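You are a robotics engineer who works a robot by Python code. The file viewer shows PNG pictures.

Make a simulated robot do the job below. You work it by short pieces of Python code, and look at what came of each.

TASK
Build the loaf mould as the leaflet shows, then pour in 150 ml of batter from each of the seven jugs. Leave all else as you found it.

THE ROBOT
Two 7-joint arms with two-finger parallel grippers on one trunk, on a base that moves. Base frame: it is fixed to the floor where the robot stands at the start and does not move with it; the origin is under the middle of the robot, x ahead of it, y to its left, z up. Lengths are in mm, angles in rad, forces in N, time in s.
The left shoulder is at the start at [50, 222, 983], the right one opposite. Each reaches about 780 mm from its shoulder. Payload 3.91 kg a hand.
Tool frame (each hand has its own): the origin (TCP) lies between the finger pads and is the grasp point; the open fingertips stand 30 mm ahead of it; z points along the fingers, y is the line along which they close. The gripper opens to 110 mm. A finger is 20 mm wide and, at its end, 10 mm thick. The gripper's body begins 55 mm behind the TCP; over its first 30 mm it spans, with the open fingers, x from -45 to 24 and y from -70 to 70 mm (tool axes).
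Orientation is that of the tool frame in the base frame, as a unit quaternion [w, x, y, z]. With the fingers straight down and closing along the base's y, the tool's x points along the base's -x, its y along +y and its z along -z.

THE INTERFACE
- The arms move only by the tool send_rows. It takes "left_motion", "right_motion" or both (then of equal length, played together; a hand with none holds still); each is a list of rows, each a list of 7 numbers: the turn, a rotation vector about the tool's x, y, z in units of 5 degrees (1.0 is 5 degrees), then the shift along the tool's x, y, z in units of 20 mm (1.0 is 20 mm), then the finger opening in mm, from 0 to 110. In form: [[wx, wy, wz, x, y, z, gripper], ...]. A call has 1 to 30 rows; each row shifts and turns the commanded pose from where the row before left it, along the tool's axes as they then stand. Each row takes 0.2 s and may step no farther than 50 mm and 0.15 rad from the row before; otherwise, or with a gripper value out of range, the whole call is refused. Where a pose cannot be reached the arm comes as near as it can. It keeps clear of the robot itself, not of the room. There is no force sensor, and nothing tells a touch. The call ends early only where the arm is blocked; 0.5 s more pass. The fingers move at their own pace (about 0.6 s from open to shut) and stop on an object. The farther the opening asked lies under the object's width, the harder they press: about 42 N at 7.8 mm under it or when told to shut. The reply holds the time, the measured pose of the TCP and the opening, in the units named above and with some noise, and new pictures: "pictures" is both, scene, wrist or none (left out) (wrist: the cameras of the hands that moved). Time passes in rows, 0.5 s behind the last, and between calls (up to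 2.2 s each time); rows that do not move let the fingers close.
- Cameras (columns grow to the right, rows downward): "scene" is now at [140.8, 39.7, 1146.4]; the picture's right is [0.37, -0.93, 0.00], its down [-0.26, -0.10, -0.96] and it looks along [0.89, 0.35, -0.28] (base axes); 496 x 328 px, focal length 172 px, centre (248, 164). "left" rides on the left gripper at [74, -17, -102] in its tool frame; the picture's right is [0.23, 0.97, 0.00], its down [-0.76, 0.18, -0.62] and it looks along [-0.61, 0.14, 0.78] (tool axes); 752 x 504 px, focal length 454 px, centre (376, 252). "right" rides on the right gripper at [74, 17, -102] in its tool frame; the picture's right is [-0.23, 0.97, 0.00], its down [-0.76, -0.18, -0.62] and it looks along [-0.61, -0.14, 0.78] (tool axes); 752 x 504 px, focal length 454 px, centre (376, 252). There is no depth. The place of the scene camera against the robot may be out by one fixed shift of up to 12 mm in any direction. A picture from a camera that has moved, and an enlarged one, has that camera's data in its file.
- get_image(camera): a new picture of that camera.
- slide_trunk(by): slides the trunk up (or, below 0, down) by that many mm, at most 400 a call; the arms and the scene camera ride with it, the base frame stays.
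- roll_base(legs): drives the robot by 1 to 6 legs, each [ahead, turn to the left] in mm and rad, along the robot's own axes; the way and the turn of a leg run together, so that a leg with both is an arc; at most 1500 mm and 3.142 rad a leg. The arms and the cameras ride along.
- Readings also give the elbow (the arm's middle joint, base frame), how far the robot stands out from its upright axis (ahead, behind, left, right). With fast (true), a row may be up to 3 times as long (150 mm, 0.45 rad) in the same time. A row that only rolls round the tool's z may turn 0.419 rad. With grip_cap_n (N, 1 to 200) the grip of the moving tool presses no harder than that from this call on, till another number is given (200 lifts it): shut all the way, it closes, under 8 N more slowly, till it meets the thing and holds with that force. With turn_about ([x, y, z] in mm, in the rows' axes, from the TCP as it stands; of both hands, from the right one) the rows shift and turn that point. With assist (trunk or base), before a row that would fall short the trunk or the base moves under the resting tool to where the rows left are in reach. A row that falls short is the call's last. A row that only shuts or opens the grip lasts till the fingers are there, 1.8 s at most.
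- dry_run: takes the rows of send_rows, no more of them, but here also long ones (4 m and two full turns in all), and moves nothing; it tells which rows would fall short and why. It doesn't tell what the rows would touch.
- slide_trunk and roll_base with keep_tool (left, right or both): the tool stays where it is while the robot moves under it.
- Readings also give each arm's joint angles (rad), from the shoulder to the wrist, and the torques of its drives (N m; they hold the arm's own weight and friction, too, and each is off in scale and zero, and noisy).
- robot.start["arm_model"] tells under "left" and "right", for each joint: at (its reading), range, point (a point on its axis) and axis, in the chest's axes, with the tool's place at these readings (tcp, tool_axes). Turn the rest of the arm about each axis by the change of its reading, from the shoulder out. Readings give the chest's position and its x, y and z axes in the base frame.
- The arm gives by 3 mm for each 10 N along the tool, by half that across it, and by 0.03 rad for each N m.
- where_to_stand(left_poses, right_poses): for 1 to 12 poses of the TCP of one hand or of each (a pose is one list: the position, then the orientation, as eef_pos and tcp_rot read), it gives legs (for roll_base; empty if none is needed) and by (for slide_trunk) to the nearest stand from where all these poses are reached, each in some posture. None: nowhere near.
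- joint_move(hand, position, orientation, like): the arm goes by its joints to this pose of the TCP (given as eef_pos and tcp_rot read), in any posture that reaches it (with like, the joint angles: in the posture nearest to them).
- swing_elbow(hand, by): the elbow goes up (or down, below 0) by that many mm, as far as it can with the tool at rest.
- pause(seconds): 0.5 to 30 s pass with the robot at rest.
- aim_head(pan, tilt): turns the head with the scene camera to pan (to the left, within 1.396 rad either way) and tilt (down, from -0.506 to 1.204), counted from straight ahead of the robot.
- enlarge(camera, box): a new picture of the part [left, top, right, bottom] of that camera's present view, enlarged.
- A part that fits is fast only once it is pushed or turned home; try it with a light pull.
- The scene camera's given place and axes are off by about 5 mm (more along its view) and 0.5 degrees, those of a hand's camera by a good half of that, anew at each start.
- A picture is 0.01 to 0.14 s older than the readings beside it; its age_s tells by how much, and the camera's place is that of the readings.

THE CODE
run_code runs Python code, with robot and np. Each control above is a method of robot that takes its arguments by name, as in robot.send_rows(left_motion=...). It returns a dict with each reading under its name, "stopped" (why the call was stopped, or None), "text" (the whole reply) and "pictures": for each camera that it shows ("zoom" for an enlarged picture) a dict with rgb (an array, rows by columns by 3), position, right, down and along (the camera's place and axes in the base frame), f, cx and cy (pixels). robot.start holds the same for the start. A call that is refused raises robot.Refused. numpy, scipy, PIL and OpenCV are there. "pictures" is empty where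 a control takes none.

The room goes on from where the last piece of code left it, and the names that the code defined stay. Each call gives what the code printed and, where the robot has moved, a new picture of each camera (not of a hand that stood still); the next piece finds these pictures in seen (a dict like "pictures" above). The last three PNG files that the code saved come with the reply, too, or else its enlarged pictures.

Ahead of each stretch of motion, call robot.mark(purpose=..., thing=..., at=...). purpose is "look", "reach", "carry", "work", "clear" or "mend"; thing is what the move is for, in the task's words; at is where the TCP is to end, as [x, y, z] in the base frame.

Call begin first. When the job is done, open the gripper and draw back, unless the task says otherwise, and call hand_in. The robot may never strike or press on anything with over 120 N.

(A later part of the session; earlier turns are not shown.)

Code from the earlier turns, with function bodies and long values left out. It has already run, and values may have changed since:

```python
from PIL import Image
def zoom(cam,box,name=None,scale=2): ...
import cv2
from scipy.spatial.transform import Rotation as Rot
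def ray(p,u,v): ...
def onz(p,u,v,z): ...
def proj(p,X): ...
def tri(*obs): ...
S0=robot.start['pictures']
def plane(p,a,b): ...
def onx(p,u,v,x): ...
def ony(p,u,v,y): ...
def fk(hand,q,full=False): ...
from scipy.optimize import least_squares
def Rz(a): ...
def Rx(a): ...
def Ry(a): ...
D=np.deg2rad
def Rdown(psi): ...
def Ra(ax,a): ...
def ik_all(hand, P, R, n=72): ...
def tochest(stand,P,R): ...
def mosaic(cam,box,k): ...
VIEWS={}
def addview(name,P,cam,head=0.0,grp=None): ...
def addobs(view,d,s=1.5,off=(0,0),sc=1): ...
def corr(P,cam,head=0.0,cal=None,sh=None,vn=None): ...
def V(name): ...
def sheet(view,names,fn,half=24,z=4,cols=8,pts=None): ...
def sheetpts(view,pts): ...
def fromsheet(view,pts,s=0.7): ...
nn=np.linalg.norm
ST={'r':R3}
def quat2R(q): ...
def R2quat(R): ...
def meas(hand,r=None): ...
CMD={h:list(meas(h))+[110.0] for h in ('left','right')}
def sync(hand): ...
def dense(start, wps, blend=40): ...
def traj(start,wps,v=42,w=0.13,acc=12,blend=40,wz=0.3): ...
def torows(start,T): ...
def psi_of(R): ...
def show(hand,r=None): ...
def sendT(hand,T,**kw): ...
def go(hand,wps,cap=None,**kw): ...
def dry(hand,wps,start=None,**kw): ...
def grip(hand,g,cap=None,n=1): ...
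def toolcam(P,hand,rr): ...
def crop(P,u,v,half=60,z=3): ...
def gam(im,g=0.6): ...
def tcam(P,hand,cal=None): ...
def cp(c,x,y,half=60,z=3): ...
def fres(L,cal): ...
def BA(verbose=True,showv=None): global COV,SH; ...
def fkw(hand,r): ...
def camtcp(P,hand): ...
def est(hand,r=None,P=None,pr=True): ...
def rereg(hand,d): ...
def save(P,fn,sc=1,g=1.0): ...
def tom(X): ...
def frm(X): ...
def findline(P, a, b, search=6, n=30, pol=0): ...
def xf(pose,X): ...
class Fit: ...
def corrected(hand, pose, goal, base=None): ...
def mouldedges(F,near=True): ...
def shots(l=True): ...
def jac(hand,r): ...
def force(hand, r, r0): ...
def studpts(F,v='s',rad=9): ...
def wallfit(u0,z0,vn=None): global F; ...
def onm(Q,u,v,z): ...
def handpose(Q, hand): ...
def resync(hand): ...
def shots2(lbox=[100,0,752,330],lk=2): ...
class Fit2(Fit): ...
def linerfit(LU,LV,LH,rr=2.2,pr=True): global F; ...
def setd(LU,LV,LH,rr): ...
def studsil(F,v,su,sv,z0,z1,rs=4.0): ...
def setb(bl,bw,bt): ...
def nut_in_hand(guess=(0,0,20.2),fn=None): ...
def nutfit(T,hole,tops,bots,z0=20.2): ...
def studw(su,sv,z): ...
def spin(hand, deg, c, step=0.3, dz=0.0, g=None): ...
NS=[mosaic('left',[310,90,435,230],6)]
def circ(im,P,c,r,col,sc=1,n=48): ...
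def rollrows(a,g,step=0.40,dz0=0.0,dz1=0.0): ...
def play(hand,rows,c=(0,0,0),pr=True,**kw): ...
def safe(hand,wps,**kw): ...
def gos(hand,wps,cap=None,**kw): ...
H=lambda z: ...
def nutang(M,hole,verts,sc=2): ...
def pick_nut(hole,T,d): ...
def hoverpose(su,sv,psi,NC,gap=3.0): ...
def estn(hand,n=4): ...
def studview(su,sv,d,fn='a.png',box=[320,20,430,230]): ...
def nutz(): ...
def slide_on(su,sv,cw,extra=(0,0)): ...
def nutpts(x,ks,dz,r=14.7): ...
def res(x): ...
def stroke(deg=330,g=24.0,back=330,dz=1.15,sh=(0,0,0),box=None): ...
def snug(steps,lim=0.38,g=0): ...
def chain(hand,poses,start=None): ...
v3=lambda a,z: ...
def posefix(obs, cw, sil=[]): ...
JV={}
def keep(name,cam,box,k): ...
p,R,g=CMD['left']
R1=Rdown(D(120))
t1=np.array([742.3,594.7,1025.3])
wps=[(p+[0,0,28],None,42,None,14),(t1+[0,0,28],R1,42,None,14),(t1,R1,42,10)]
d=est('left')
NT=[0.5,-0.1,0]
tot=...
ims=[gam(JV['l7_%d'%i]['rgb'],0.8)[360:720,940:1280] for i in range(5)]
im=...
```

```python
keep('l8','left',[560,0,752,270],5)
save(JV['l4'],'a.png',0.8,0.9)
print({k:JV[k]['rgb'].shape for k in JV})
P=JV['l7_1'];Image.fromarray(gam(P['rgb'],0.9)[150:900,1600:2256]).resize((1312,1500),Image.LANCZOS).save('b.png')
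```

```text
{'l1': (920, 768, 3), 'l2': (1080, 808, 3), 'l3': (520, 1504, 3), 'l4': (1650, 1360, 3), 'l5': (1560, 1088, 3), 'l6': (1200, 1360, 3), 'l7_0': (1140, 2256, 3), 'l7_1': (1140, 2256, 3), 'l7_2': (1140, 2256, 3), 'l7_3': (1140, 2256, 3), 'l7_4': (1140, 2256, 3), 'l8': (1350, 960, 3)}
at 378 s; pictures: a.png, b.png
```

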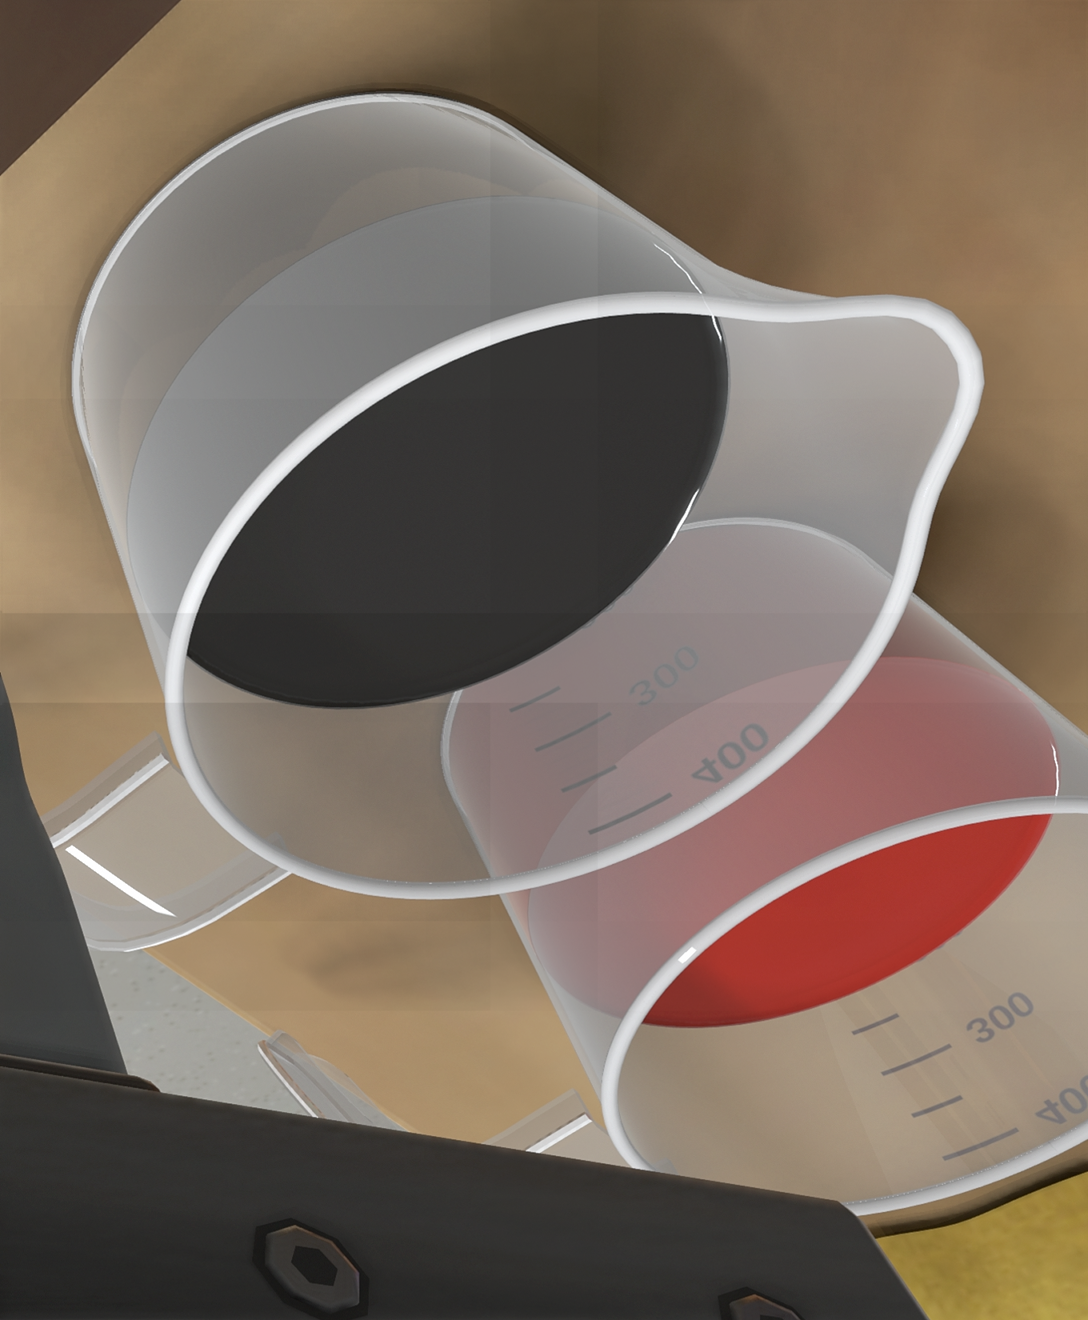

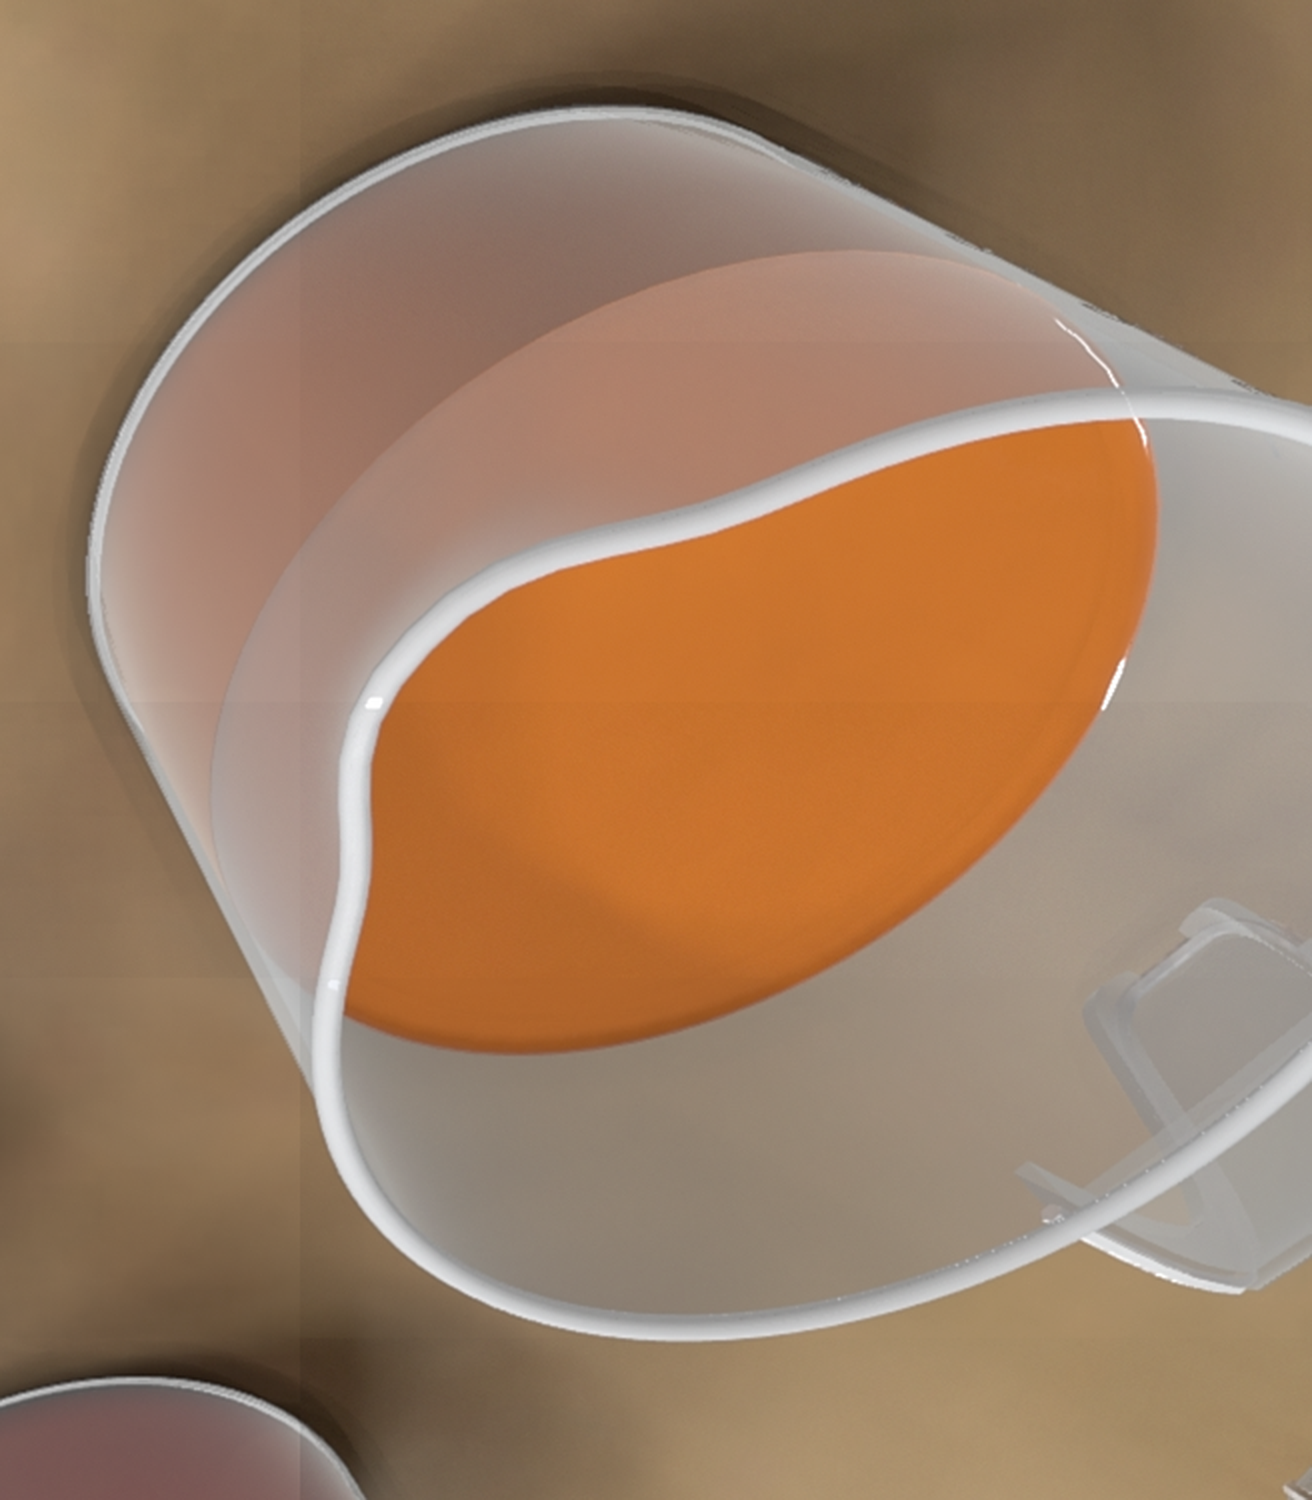

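```python
from scipy.ndimage import map_coordinates,gaussian_filter,gaussian_filter1d
from scipy.spatial import cKDTree
ZB=865.0
J=dict(Rt=43.5,H=85.,S=15.,w=0.35,Dz=0.,pw=2.0,Rb=40.,rl=40.)
def bump(ph,J): return np.exp(-np.abs(((ph+np.pi)%(2*np.pi)-np.pi)/J['w'])**J['pw'])
def jcurve(kind,J,jp,n=720):
    ph=np.linspace(-np.pi,np.pi,n+1)
    if kind=='rim': b=bump(ph,J);r=J['Rt']+J['S']*b;z=J['H']-J['Dz']*b
    elif kind=='foot': r=J['Rb']+0*ph;z=0*ph+1.0
    elif kind=='liq': z=jp['h']+0*ph;r=J['rl']+J.get('k',0.05)*(z-42)
    a=ph+jp['yaw']
    return np.stack([jp['x']+r*np.cos(a),jp['y']+r*np.sin(a),jp.get('z',ZB)+z],1),ph
def camadj(P,x):
    R=np.array([P['right'],P['down'],P['along']]).T@Rot.from_rotvec(np.array(x[3:])/1000).as_matrix()
    Q={k:P[k] for k in ('f','cx','cy')};Q['position']=P['position']+x[:3];Q['right'],Q['down'],Q['along']=R.T;return Q
def cdist(q,pts):
    i=cKDTree(q).query(pts)[1];i=np.clip(i,1,len(q)-2);t=q[i+1]-q[i-1];t/=np.linalg.norm(t,axis=1)[:,None]+1e-12
    d=pts-q[i];return d[:,0]*t[:,1]-d[:,1]*t[:,0]
def jsolve(obs,J,JP,freeJ,freeP,CA,camprior=(1.0,2.5),pr=True,priors={}):
    # obs: (view,jug,kind,pts,sigma)
    views=sorted({o[0] for o in obs}) if camprior else [];keys=[('J',k) for k in freeJ]+[(j,k) for j in sorted({o[1] for o in obs}) for k in freeP if k!='h' or any(o[1]==j and o[2]=='liq' for o in obs)]
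    x0=np.array([(J if a=='J' else JP[a])[k] for a,k in keys]+[v for w in views for v in CA.get(w,np.zeros(6))],float)
    def unpack(x):
        J2=dict(J);P2={j:dict(JP[j]) for j in JP}
        for (a,k),v in zip(keys,x): (J2 if a=='J' else P2[a])[k]=v
        return J2,P2,{w:x[len(keys)+6*i:len(keys)+6*i+6] for i,w in enumerate(views)}
    def res(x):
        J2,P2,C2=unpack(x);r=[]
        for v,j,kind,pts,s in obs:
            Q=camadj(JV[v],C2.get(v,CA.get(v,np.zeros(6))));r.append(cdist(proj(Q,jcurve(kind,J2,P2[j])[0]),pts)/s)
        for w in views:
            m=1 if w[0]=='l' else 1.5;r.append(C2[w][:3]/camprior[0]/m);r.append(C2[w][3:]/camprior[1])
        for k,(m,s) in priors.items(): r.append([(J2[k]-m)/s])
        return np.concatenate(r)
    f=least_squares(res,x0,loss='soft_l1',x_scale='jac',diff_step=1e-5,max_nfev=60)
    J2,P2,C2=unpack(f.x);J.update(J2);[JP[j].update(P2[j]) for j in JP];CA.update(C2)
    if pr:
        sd=np.sqrt(np.diag(np.linalg.pinv(f.jac.T@f.jac)));print('  '.join('%s.%s %.3f(%.2f)'%(a,k,v,s) for (a,k),v,s in zip(keys,f.x,sd)));print('rms',np.sqrt((f.fun**2).mean()))
    return f
JP={'black':dict(x=614,y=474,yaw=0.3,h=42.)};CA={}
A=lambda L,k=0.8:(np.array(L,float)+0.5)/k-0.5
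obs0=[('l4','black','rim',A([(174,700),(185,620),(240,515),(330,422),(450,348),(560,313),(660,302),(740,308),(800,312),(880,305),(930,311),(962,345),(971,385),(950,445),(922,515),(906,590),(870,660),(800,742),(700,815),(600,860),(500,885),(420,891),(330,880),(250,845),(195,780)]),2),
('l4','black','foot',A([(73,380),(90,290),(150,200),(250,125),(380,92),(470,105)]),2),
('l4','black','liq',A([(190,660),(250,693),(340,708),(450,693),(560,646),(650,572),(710,470),(729,380),(700,290),(620,215),(510,195),(400,215),(280,272),(180,370),(130,480)]),2)]
print(onz(JV['l4'],*A([(968,360)])[0],950),onz(JV['l4'],*A([(220,810)])[0],950))
f=jsolve(obs0,J,JP,['Rt','H','S','w','Rb','rl'],['x','y','yaw','h'],CA,camprior=None)
```

```text
[684.31 471.31 950.  ] [591.24 485.39 950.  ]
J.Rt 43.685(0.18)  J.H 83.304(0.70)  J.S 9.112(0.31)  J.w 0.285(0.01)  J.Rb 39.112(0.52)  J.rl 40.436(0.21)  black.x 633.126(0.13)  black.y 475.817(0.64)  black.yaw -0.045(0.01)  black.h 44.731(0.85)
rms 1.2687086812308257
at 378 s; pictures: none, as the robot has not moved
```

```python
P=robot.get_image(camera='right')['pictures']['right'];save(P,'a.png',1,0.9)
keep('s1','scene',[350,110,496,240],6);save(JV['s1'],'b.png',1.5,0.9)
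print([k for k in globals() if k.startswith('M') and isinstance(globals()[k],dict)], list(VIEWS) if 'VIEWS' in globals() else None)
```

```text
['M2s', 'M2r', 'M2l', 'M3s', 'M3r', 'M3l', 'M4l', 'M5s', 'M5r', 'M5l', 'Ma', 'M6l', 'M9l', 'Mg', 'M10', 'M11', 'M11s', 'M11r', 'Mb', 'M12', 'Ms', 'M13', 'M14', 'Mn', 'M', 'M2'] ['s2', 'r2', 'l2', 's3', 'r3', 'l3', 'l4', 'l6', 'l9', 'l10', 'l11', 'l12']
at 378 s; pictures: a.png, b.png
```

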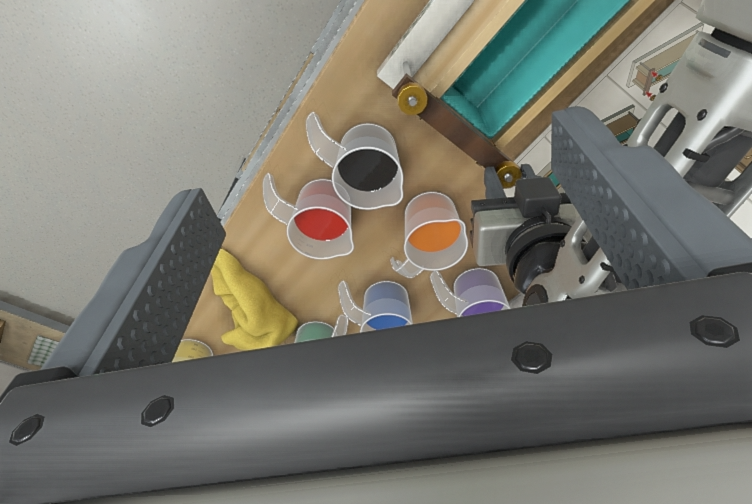

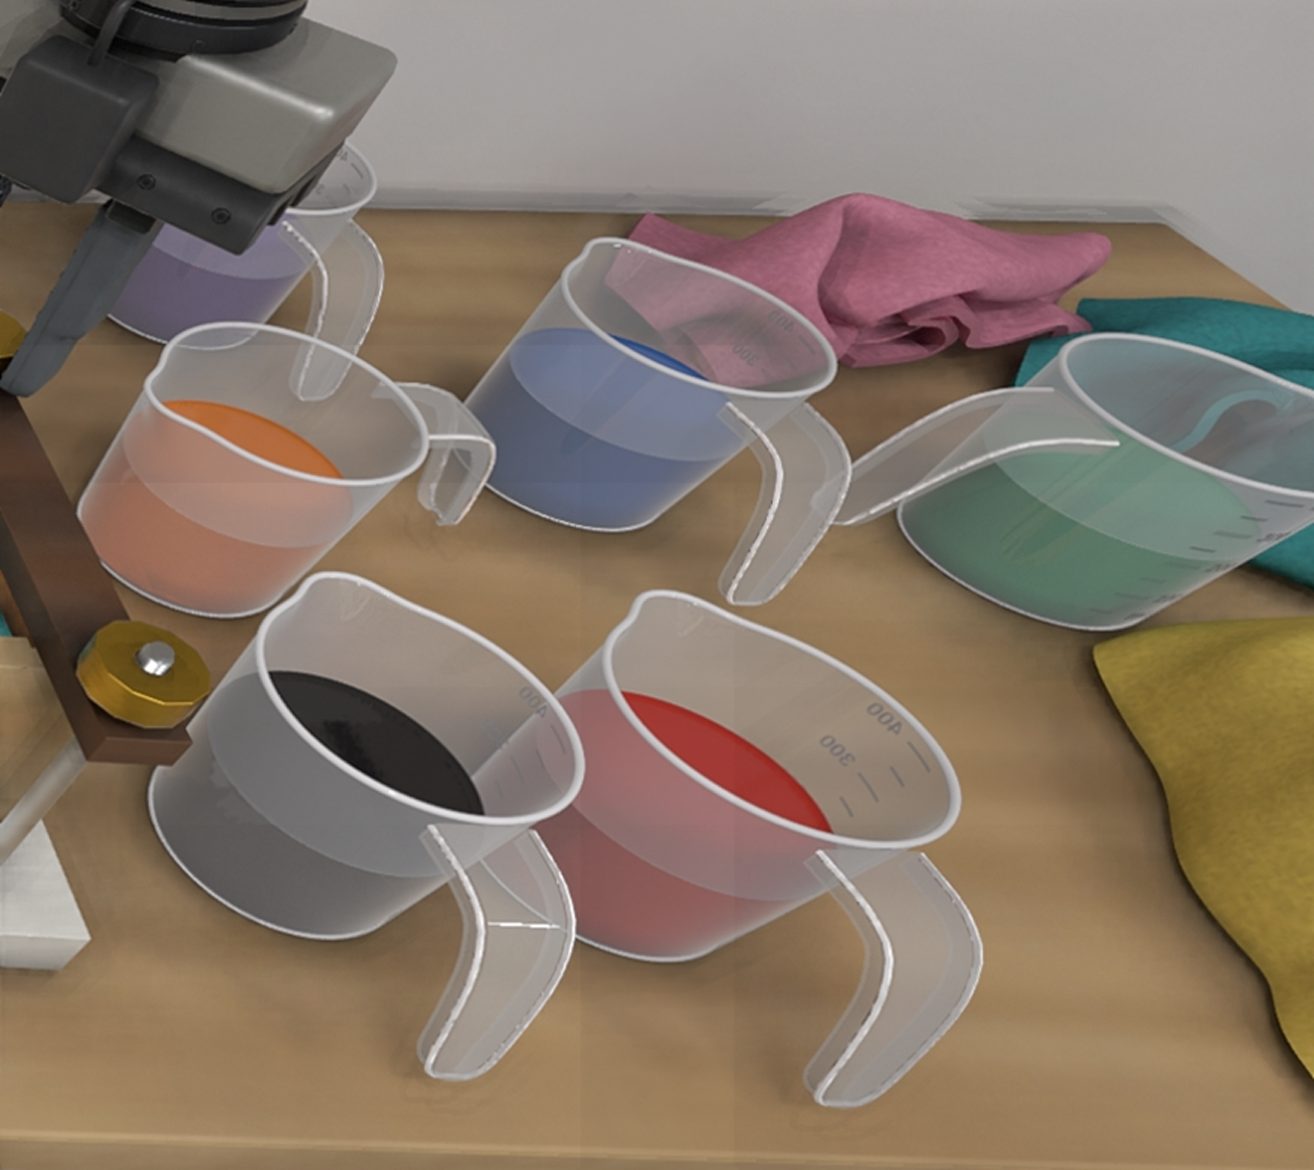

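```python
keep('r1','right',[230,100,530,360],4)
def trace(P,Q,X,kind,W,mask=None,step=1,thr=None):
    # X: 3D curve points; returns traced image points
    q=proj(Q,X);t=np.gradient(q,axis=0);t/=np.linalg.norm(t,axis=1)[:,None]+1e-9;nr=np.stack([t[:,1],-t[:,0]],1)
    dep=(X-Q['position'])@Q['along'];ppm=Q['f']/np.maximum(dep,1)
    im=P['rgb'].astype(np.float32);Hh,Ww=im.shape[:2];out=[];sc=[];idx=[]
    s=np.arange(-W-14,W+14.01,0.5)
    for i in range(0,len(X),step):
        if mask is not None and not mask[i]: continue
        if dep[i]<20 or not(W+18<q[i,0]<Ww-W-18 and W+18<q[i,1]<Hh-W-18): continue
        pr=0
        for a in(-3,-1.5,0,1.5,3):
            pp=q[i]+a*t[i]+s[:,None]*nr[i];pr=pr+np.stack([map_coordinates(im[...,c],[pp[:,1],pp[:,0]],order=1) for c in range(3)],1)/5
        if kind in('rim','foot'):
            w=pr.min(1);hw=max(1.5,(1.1 if kind=='rim' else 0.45)*ppm[i])*2;n=int(round(hw));m=max(3,n//2)
            cs=np.concatenate([[0],np.cumsum(w)]);v=np.full(len(s),-1e3)
            for k in range(n+m,len(s)-n-m-1):
                c=(cs[k+n+1]-cs[k-n])/(2*n+1);l=(cs[k-n]-cs[k-n-m])/m;r_=(cs[k+n+m+1]-cs[k+n+1])/m;v[k]=min(c-l,c-r_)*0.5+0.25*(2*c-l-r_)
        else:
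            g=gaussian_filter1d(pr,2.5,axis=0,order=1);v=np.linalg.norm(g,axis=1)*10
        v=np.where(np.abs(s)<=W,v,-1e3);k=int(np.argmax(v))
        if abs(s[k])>=W-0.6 or v[k]<(thr or (14 if kind!='liq' else 8)): continue
        out.append(q[i]+s[k]*nr[i]);sc.append(v[k]);idx.append(i)
    return np.array(out).reshape(-1,2),np.array(idx,int)
def jtrace(v,j,W,kinds=('rim','foot','liq')):
    P=JV[v];Q=camadj(P,CA.get(v,np.zeros(6)));o=[];jp=JP[j];c=np.array([jp['x'],jp['y']])
    rimq=proj(Q,jcurve('rim',J,jp)[0])
    for kind in kinds:
        X,ph=jcurve(kind,J,jp,180);m=np.ones(len(X),bool)
        if kind=='foot':
            nr=X[:,:2]-c;dv=Q['position'][:2]-X[:,:2];m=(nr*dv).sum(1)/np.linalg.norm(nr,axis=1)/np.linalg.norm(dv,axis=1)>0.35
        if kind!='rim':
            ppm=Q['f']/((X-Q['position'])@Q['along']);m&=cKDTree(rimq).query(proj(Q,X))[0]>W+2*ppm
        pts,idx=trace(P,Q,X,kind,W,m,1 if kind=='rim' else 2)
        if len(pts)>6: o.append((v,j,kind,pts,2.0))
    return o
def jdraw(v,jugs,obs=[],sc=1.0,g=0.9):
    P=JV[v];Q=camadj(P,CA.get(v,np.zeros(6)));im=cv2.resize(gam(P['rgb'],g),None,fx=sc,fy=sc,interpolation=cv2.INTER_AREA if sc<1 else cv2.INTER_CUBIC).copy()
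    for j in jugs:
        for kind,col in(('rim',(255,0,0)),('foot',(0,255,0)),('liq',(0,255,255))):
            X=jcurve(kind,J,JP[j],180)[0]
            if ((X-Q['position'])@Q['along']).min()<20: continue
            q=(proj(Q,X)+0.5)*sc-0.5;cv2.polylines(im,[np.round(np.clip(q,-1e4,1e4)*16).astype(np.int32)],False,col,1,cv2.LINE_AA,4)
    for o in obs:
        if o[0]==v:
            for u in o[3]: cv2.circle(im,tuple(int(round(a)) for a in (u+0.5)*sc-0.5),1,(0,0,255),-1)
    return im
# first guesses from the scene view
S=JV['s1'];B=lambda u,v,z:onz(S,(u+.5)/1.5-.5,(v+.5)/1.5-.5,z)
def guess(lip,back,z=948):
    a,b=B(*lip,z),B(*back,z);d=(a-b)[:2];L=nn(d);d/=L;c=b[:2]+d*43.7*L/96.5;return dict(x=c[0],y=c[1],yaw=float(np.arctan2(d[1],d[0])),h=45.),L
for j,lip,back in(('black',(325,575),(490,820)),('red',(655,594),(865,846)),('orange',(150,385),(425,420)),('blue',(600,241),(770,396))):
    g_,L=guess(lip,back);print(j,g_,L)
    if j!='black': JP[j]=g_
Image.fromarray(jdraw('r1',list(JP))).save('a.png')
```

```text
black {'x': np.float64(631.843819255808), 'y': np.float64(480.0995146361012), 'yaw': -0.018977444180026747, 'h': 45.0} 95.59464867263269
red {'x': np.float64(625.3656804929918), 'y': np.float64(374.39364033405957), 'yaw': -0.036561871706429556, 'h': 45.0} 96.08232405566697
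orange {'x': np.float64(769.4998898317946), 'y': np.float64(443.8102189603198), 'yaw': 1.3882580316303113, 'h': 45.0} 95.69311783916787
blue {'x': np.float64(820.9192021158126), 'y': np.float64(263.28090087990694), 'yaw': 0.019138497324370916, 'h': 45.0} 95.74394023535608
at 378 s; pictures: a.png
```

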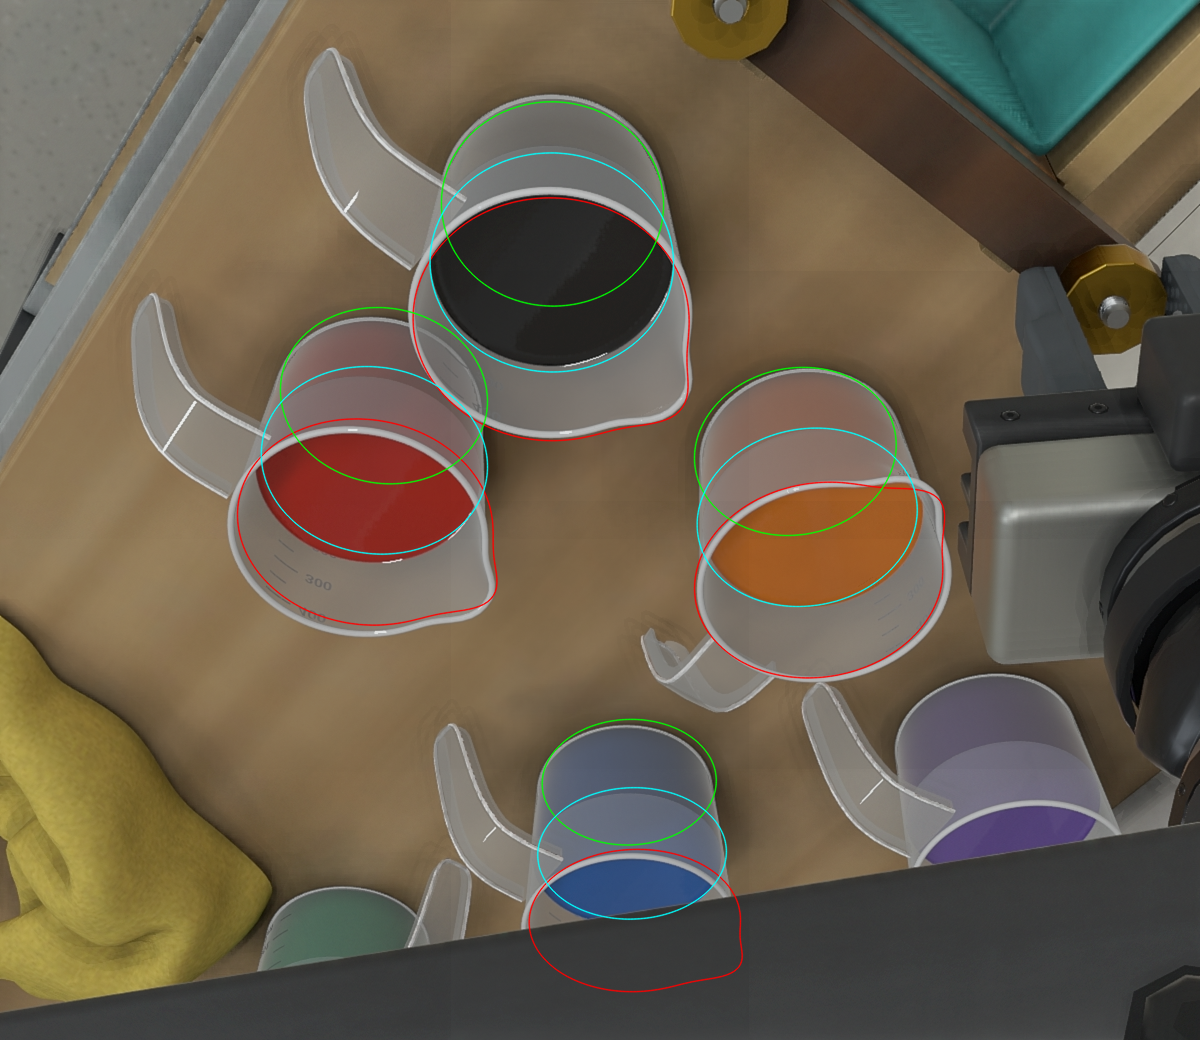

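```python
use={'black':['l2','l4','l5','l6','l7_3','l8','s1','r1'],'red':['l4','l5','s1','r1'],'orange':['l7_1','l7_2','s1','r1'],'blue':['s1','r1']}
J['k']=0.05
for W_,fj in((22,['Rt','H','Rb','rl']),(10,['Rt','H','S','w','Rb','rl','Dz']),(6,['Rt','H','S','w','Rb','rl','Dz','pw'])):
    obs=[o for j in use for v in use[j] for o in jtrace(v,j,W_ if v[0]=='l' else W_*0.7)]
    print(len(obs),sum(len(o[3]) for o in obs))
    obs=[(v,j,k,p[::2],s) for v,j,k,p,s in obs]
    f=jsolve(obs,J,JP,fj,['x','y','yaw','h'],CA,pr=W_<8)
for v in CA: print(v,CA[v])
Image.fromarray(jdraw('l4',['black','red'],obs,0.7)).save('a.png')
for nm in ('s2','s3','r3','l3','r2','l2'): 
    JV[nm[0]+'o'+nm[1:]]=V(nm);Q=V(nm);print(nm,Q['rgb'].shape,Q['position'],proj(Q,[[936,370,948],[767,87,948],[576,-92,948]]).round().tolist())
```

```text
52 3762
54 4107
54 4132
J.Rt 43.644(0.07)  J.H 82.696(0.20)  J.S 8.706(0.09)  J.w 0.298(0.00)  J.Rb 38.606(0.13)  J.rl 40.440(0.07)  J.Dz -0.092(0.12)  J.pw 2.435(0.07)  black.x 633.899(0.50)  black.y 475.675(0.33)  black.yaw -0.047(0.00)  black.h 43.938(0.20)  blue.x 823.597(0.59)  blue.y 257.460(0.67)  blue.yaw 0.001(0.02)  blue.h 44.115(0.30)  orange.x 773.721(0.50)  orange.y 442.688(0.38)  orange.yaw 1.567(0.00)  orange.h 44.123(0.22)  red.x 627.814(0.52)  red.y 367.510(0.48)  red.yaw -0.014(0.00)  red.h 44.111(0.21)
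rms 0.4711990227321597
l2 [-1.82 -0.52  0.01 -0.12 -3.09  0.47]
l4 [ 0.96  0.04  0.59  0.18 -0.85 -2.79]
l5 [ 1.49  0.24  2.15 -1.33 -0.38 -1.65]
l6 [-0.07  0.58  0.96  1.95  0.85 -1.07]
l7_1 [ 0.02 -0.34  0.27 -1.64 -0.94 -1.01]
l7_2 [-0.51  1.28  0.8  -2.13 -2.86 -0.69]
l7_3 [-1.12  0.26  0.87 -0.17 -2.38 -0.18]
l8 [-1.05  0.11  0.85 -1.36 -1.04 -0.23]
r1 [ 2.78 -1.78 -1.18 -0.29 -0.46 -1.87]
s1 [ 1.96 -2.89 -0.45 -0.06  0.17 -0.11]
s2 (1110, 2526, 3) [ 343.34  923.76 1316.28] [[1975.0, 387.0], [2744.0, 596.0], [3813.0, 981.0]]
s3 (780, 2376, 3) [ 330.57  881.06 1315.86] [[1534.0, 38.0], [2131.0, 158.0], [2830.0, 369.0]]
r3 (1320, 1600, 3) [ 447.94  685.62 1424.19] [[1033.0, 1270.0], [292.0, 1539.0], [-257.0, 1628.0]]
l3 (1160, 2568, 3) [ 593.29  913.61 1442.25] [[470.0, 1386.0], [-293.0, 1431.0], [-987.0, 1354.0]]
r2 (1480, 3008, 3) [ 542.45  930.82 1424.29] [[354.0, 1308.0], [-648.0, 1140.0], [-1717.0, 810.0]]
l2 (1280, 2240, 3) [ 476.56 1193.81 1443.48] [[-1391.0, 758.0], [-3379.0, -55.0], [-6630.0, -1668.0]]
at 378 s; pictures: a.png
```

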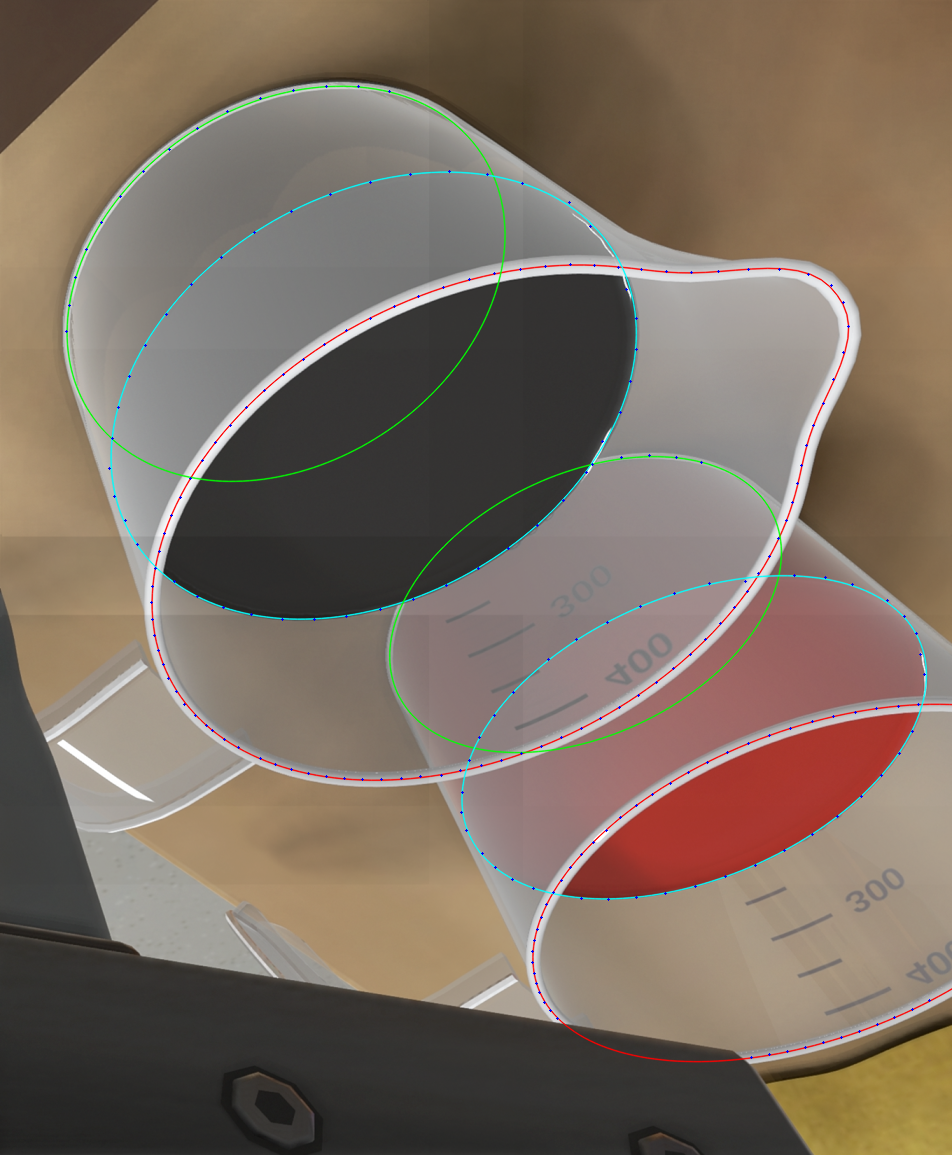

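```python
def onwall(Q,jp,u,v,rfun,far=True):
    o,d=ray(Q,u,v);c=np.array([jp['x'],jp['y']]);ts=np.linspace(50,900,8501);X=o+ts[:,None]*d
    g=np.linalg.norm(X[:,:2]-c,axis=1)-rfun(X[:,2]-jp.get('z',ZB));i=np.where(g[:-1]*g[1:]<0)[0];i=i[-1] if far else i[0]
    Xh=X[i]+(X[i+1]-X[i])*g[i]/(g[i]-g[i+1]);return Xh[2]-jp.get('z',ZB),np.rad2deg((np.arctan2(*(Xh[:2]-c)[::-1])-jp['yaw']+np.pi)%(2*np.pi)-np.pi)
Q=camadj(JV['l4'],CA['l4']);img=JV['l4']['rgb'].astype(float).mean(2)
def darkline(u,v,du,dv):
    # refine the centre of a dark mark across its direction
    t=np.array([du,dv],float);t/=nn(t);n_=np.array([t[1],-t[0]]);s=np.arange(-10,10.01,0.25)
    pr=np.mean([map_coordinates(img,((np.array([u,v])+a*t)[None]+s[:,None]*n_).T[::-1],order=1) for a in np.linspace(-15,15,11)],0)
    w=np.clip(np.median(pr)-pr-2,0,None);return np.array([u,v])+n_*(w@s)/w.sum()
for off in (0,0.6,1.3):
  for j,L in (('black',[(535,699),(573,732),(589,779),(630,814)]),('red',[(875,1024),(916,1060),(937,1106),(980,1144)])):
    print(off,j,[np.round(onwall(Q,JP[j],*darkline(*A([p_])[0],2.3,-1),lambda z:40.44+off+0.058*(z-42)),2).tolist() for p_ in L])
def Vup(h,zf=2.0,r42=40.44,k=0.058):
    z=np.linspace(zf,h,400);return np.trapezoid(np.pi*(r42+k*(z-42))**2,z)/1000
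print([round(Vup(h),1) for h in (44.05,52,61,70,79)])
Image.fromarray(cv2.resize(gam(JV['s1']['rgb'],0.8)[200:440,560:876],None,fx=4,fy=4,interpolation=cv2.INTER_CUBIC)).save('a.png')
```

```text
0 black [[51.9, -103.14], [60.87, -100.8], [69.68, -103.17], [78.37, -100.79]]
0 red [[51.36, -102.81], [60.39, -100.44], [69.24, -102.7], [77.95, -100.43]]
0.6 black [[51.32, -103.07], [60.32, -100.76], [69.15, -103.1], [77.86, -100.74]]
0.6 red [[50.97, -102.72], [60.01, -100.39], [68.88, -102.63], [77.61, -100.38]]
1.3 black [[50.65, -102.98], [59.67, -100.7], [68.53, -103.02], [77.27, -100.69]]
1.3 red [[50.51, -102.63], [59.57, -100.33], [68.47, -102.54], [77.21, -100.32]]
[np.float64(204.5), np.float64(246.1), np.float64(294.2), np.float64(343.7), np.float64(394.3)]
at 378 s; pictures: a.png
```

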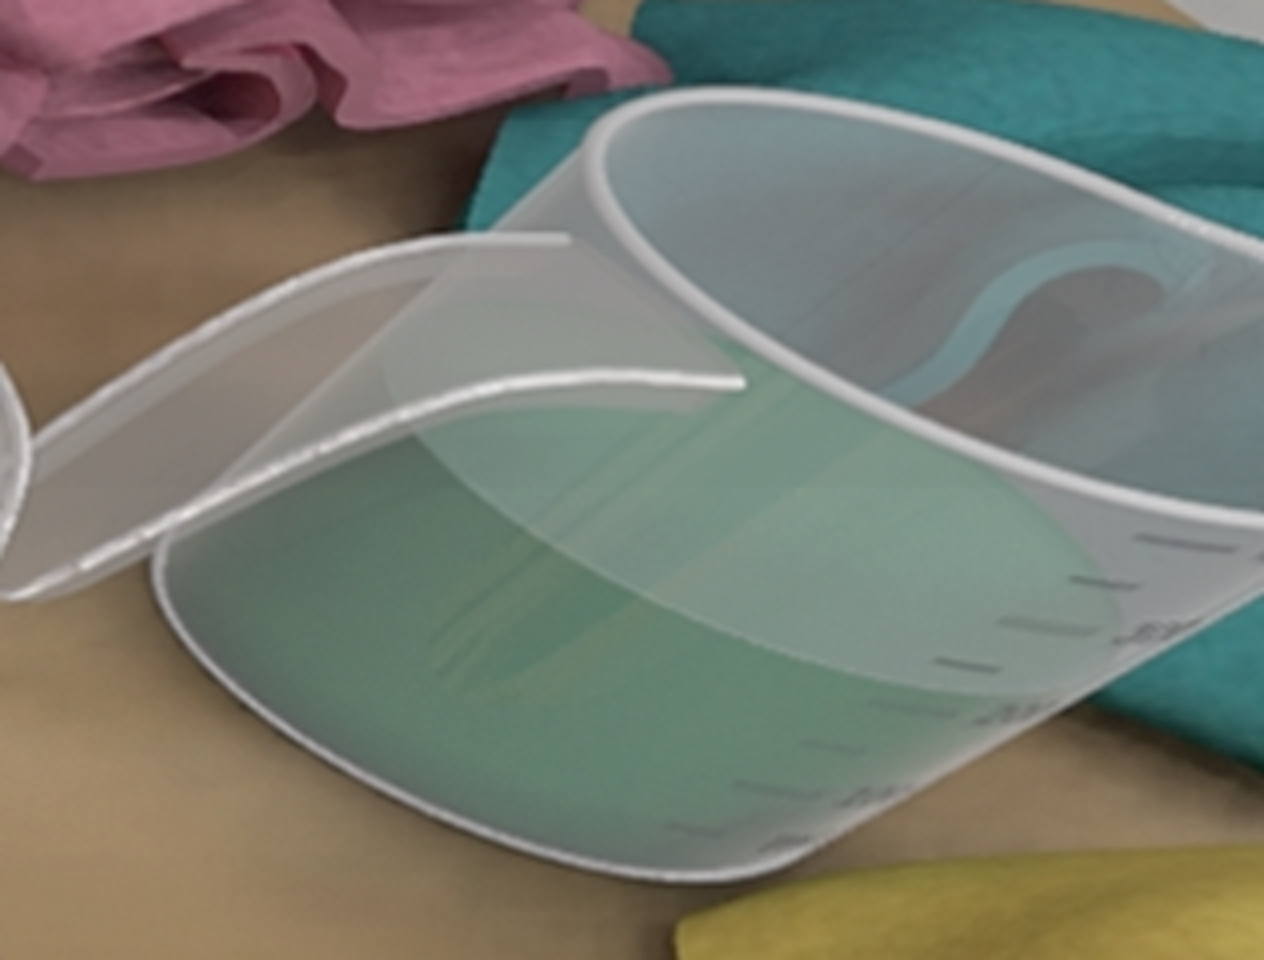

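```python
keep('r2','right',[150,300,360,380],6)
for nm in ('S0','z4','z5','zb'):
    P=globals()[nm];print(nm,P['rgb'].shape,P['position'],P['f'],proj(P,[[936,370,948],[767,87,948],[576,-92,948]]).round().tolist())
JP['purple']=dict(x=945,y=378,yaw=0.,h=44.);JP['teal']=dict(x=770,y=85,yaw=-1.57,h=44.);JP['yellow']=dict(x=576,y=-92,yaw=3.14,h=44.)
Image.fromarray(jdraw('r2',['teal','yellow','blue'])).save('a.png')
Image.fromarray(jdraw('so3',['teal','purple','blue'])[0:500,1300:2376]).save('b.png')
```

```text
Traceback (most recent call last):
  File "code158", line 3, in <module>
    P=globals()[nm];print(nm,P['rgb'].shape,P['position'],P['f'],proj(P,[[936,370,948],[767,87,948],[576,-92,948]]).round().tolist())
                             ~^^^^^^^
KeyError: 'rgb'
at 378 s; pictures: 1479_zoom.png, 1480_zoom.png
```

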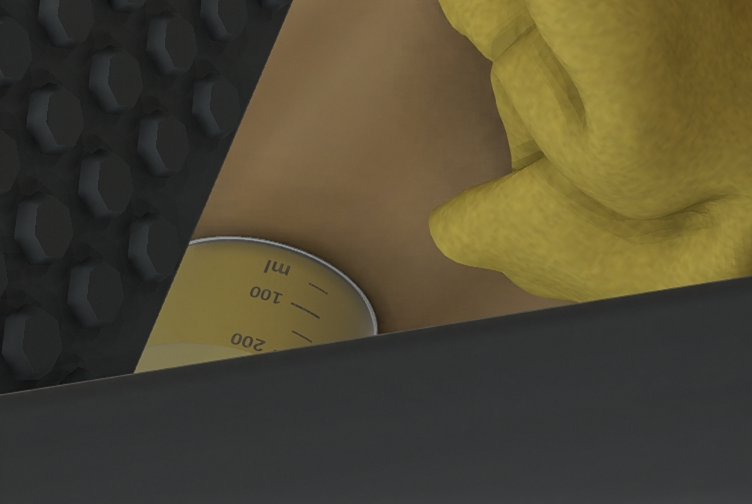

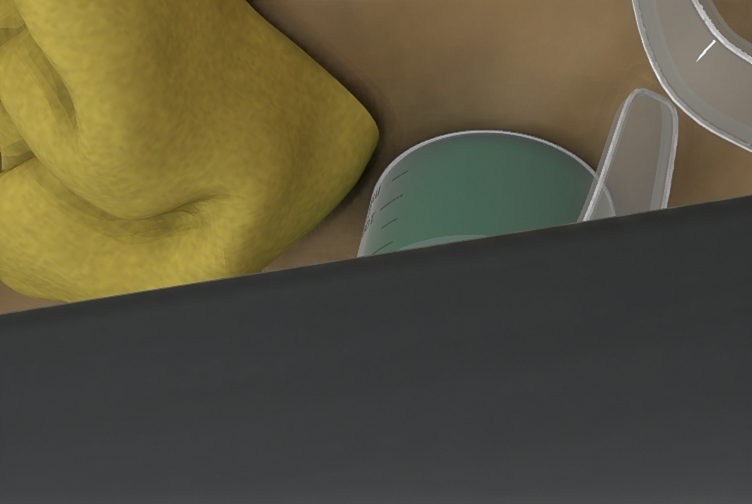

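```python
JP['purple']=dict(x=945,y=378,yaw=0.,h=44.);JP['teal']=dict(x=770,y=85,yaw=-1.57,h=44.);JP['yellow']=dict(x=576,y=-92,yaw=3.14,h=44.)
CA['r2']=CA['r1'].copy()
dx=JV['r2']['rgb'].shape[1]-752
o=[('r2','yellow','foot',np.array([(195,241),(232,238),(280,246),(330,267),(362,295),(376,322)],float),2),
('r2','teal','foot',np.array([(382,180),(410,150),(445,134),(480,130),(525,138),(565,155),(597,178)],float)+[dx,0],2),
('r1','purple','foot',np.array([(896,745),(910,705),(950,681),(1000,675),(1045,686),(1073,712)],float),2),
('r1','purple','rim',np.array([(915,863),(950,828),(990,809),(1035,803),(1080,810),(1110,828)],float),2)]
jsolve(o,J,JP,[],['x','y'],CA,camprior=None)
print(type(S0),list(S0.keys()))
for nm in ('z4','z5','zb'):
    P=globals()[nm];print(nm,P['position'],P['f'],proj(P,[[JP[j]['x'],JP[j]['y'],948] for j in('purple','teal','yellow')]).round().tolist())
JV['so0']=corr(S0['scene'],'scene',0.0) if 'scene' in S0 else None
Image.fromarray(jdraw('so3',['teal','purple','blue'])[0:500,1300:2376]).save('b.png')
Image.fromarray(jdraw('so0',list(JP),sc=3)).save('a.png')
```

```text
purple.x 935.858(0.58)  purple.y 371.959(0.53)  teal.x 773.827(0.59)  teal.y 97.630(0.57)  yellow.x 595.830(0.59)  yellow.y -87.131(0.50)
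rms 0.9246051015459652
<class 'dict'> ['scene', 'right', 'left']
z4 [ 140.8   39.7 1146.4] 855.5 [[122.0, 101.0], [377.0, 176.0], [723.0, 325.0]]
z5 [ 140.8   39.7 1146.4] 565.7 [[-131.0, 16.0], [38.0, 66.0], [267.0, 164.0]]
zb [  78.4   98.7 1128.2] 1069.3 [[826.0, 384.0], [1827.0, 722.0], [5967.0, 2355.0]]
at 378 s; pictures: b.png, a.png
```

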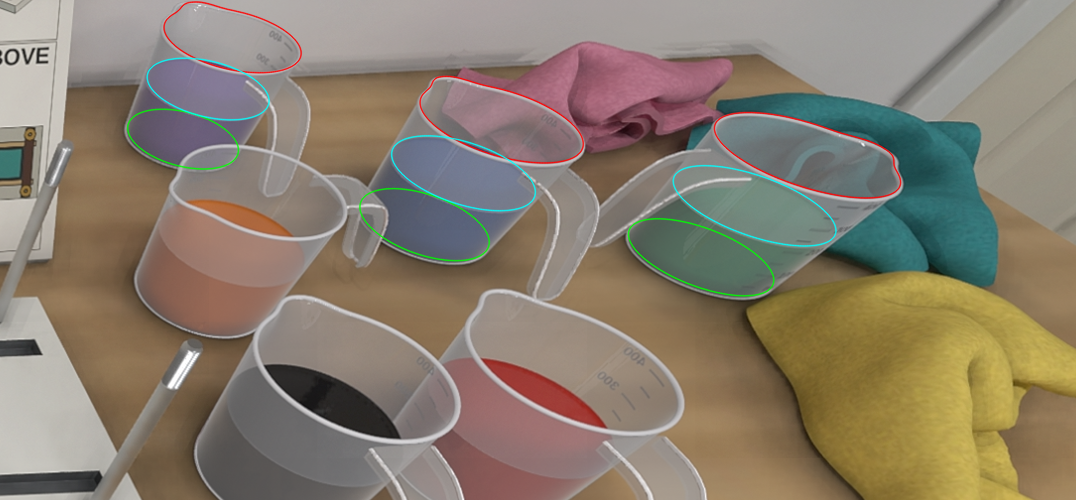

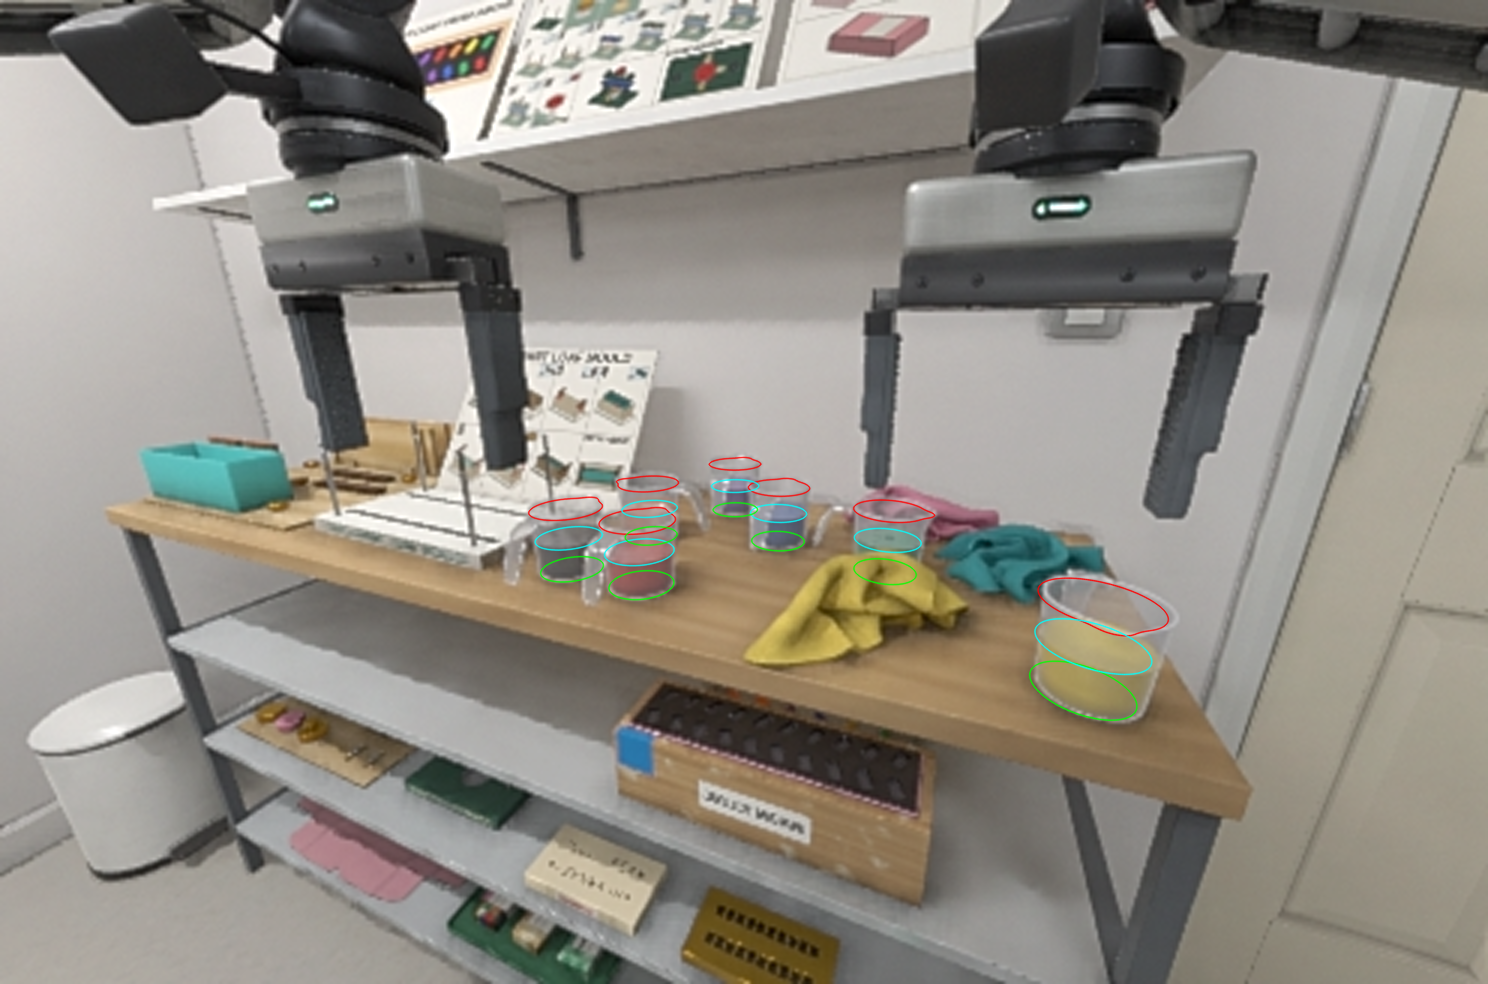

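```python
def tojug(X,jp):
    d=np.array(X)-[jp['x'],jp['y'],jp.get('z',ZB)];return d@Ra(2,jp['yaw'])
Qs=camadj(JV['s1'],CA['s1']);Qr=camadj(JV['r1'],CA['r1'])
from scipy.interpolate import splprep,splev
def curve_tri(Q1,p1,Q2,p2):
    tck,_=splprep(np.array(p2,float).T,s=0,k=2);c2=np.array(splev(np.linspace(-0.05,1.05,200),tck)).T;out=[]
    for u in p1:
        best=min((tri((Q1,*u),(Q2,*w)) for w in c2),key=lambda t:t[1][0]);out.append((tojug(best[0],JP['black']),best[1][0]))
    return out
for a,b in (([(430,828),(450,855),(465,880),(484,930),(470,990),(445,1035),(430,1072)],[(465,199),(430,179),(400,160),(370,130),(345,85),(333,50)]),([(533,831),(553,865),(565,895),(573,935),(560,985),(530,1030),(505,1060)],[(411,266),(375,240),(345,210),(315,150),(305,100),(315,60)])):
    for X,e in curve_tri(Qs,A(a,1.5),Qr,b): print(X.round(1),round(e,1),end=' | ')
    print()
print(robot.start['arm_model']['right']['range'])
```

```text
[-43.9  14.5  77.3] 0.0 | [-53.3  13.8  77.8] 0.0 | [-60.6  12.6  76.3] 0.1 | [-74.9  12.6  73. ] 0.0 | [-84.7  10.9  55.7] 0.0 | [-88.7   7.2  34.7] 0.0 | [-96.8  11.5  27.2] 0.4 | 
[-44.8 -13.   80.1] 0.0 | [-55.7 -13.   79.3] 0.1 | [-64.6 -12.4  77.7] 0.1 | [-111.2   50.1  134.8] 0.0 | [-91.7   2.1  74.5] 0.0 | [-94.5  -1.5  53.2] 0.5 | [-91.  -13.2  26.8] 0.7 | 
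[[-1.15192, 2.96706], [-0.40143, 2.56563], [-2.56563, 2.56563], [0.03491, 2.51327], [-2.86234, 2.86234], [-2.00713, 2.00713], [-3.00197, 3.00197]]
at 378 s; pictures: none, as the robot has not moved
```

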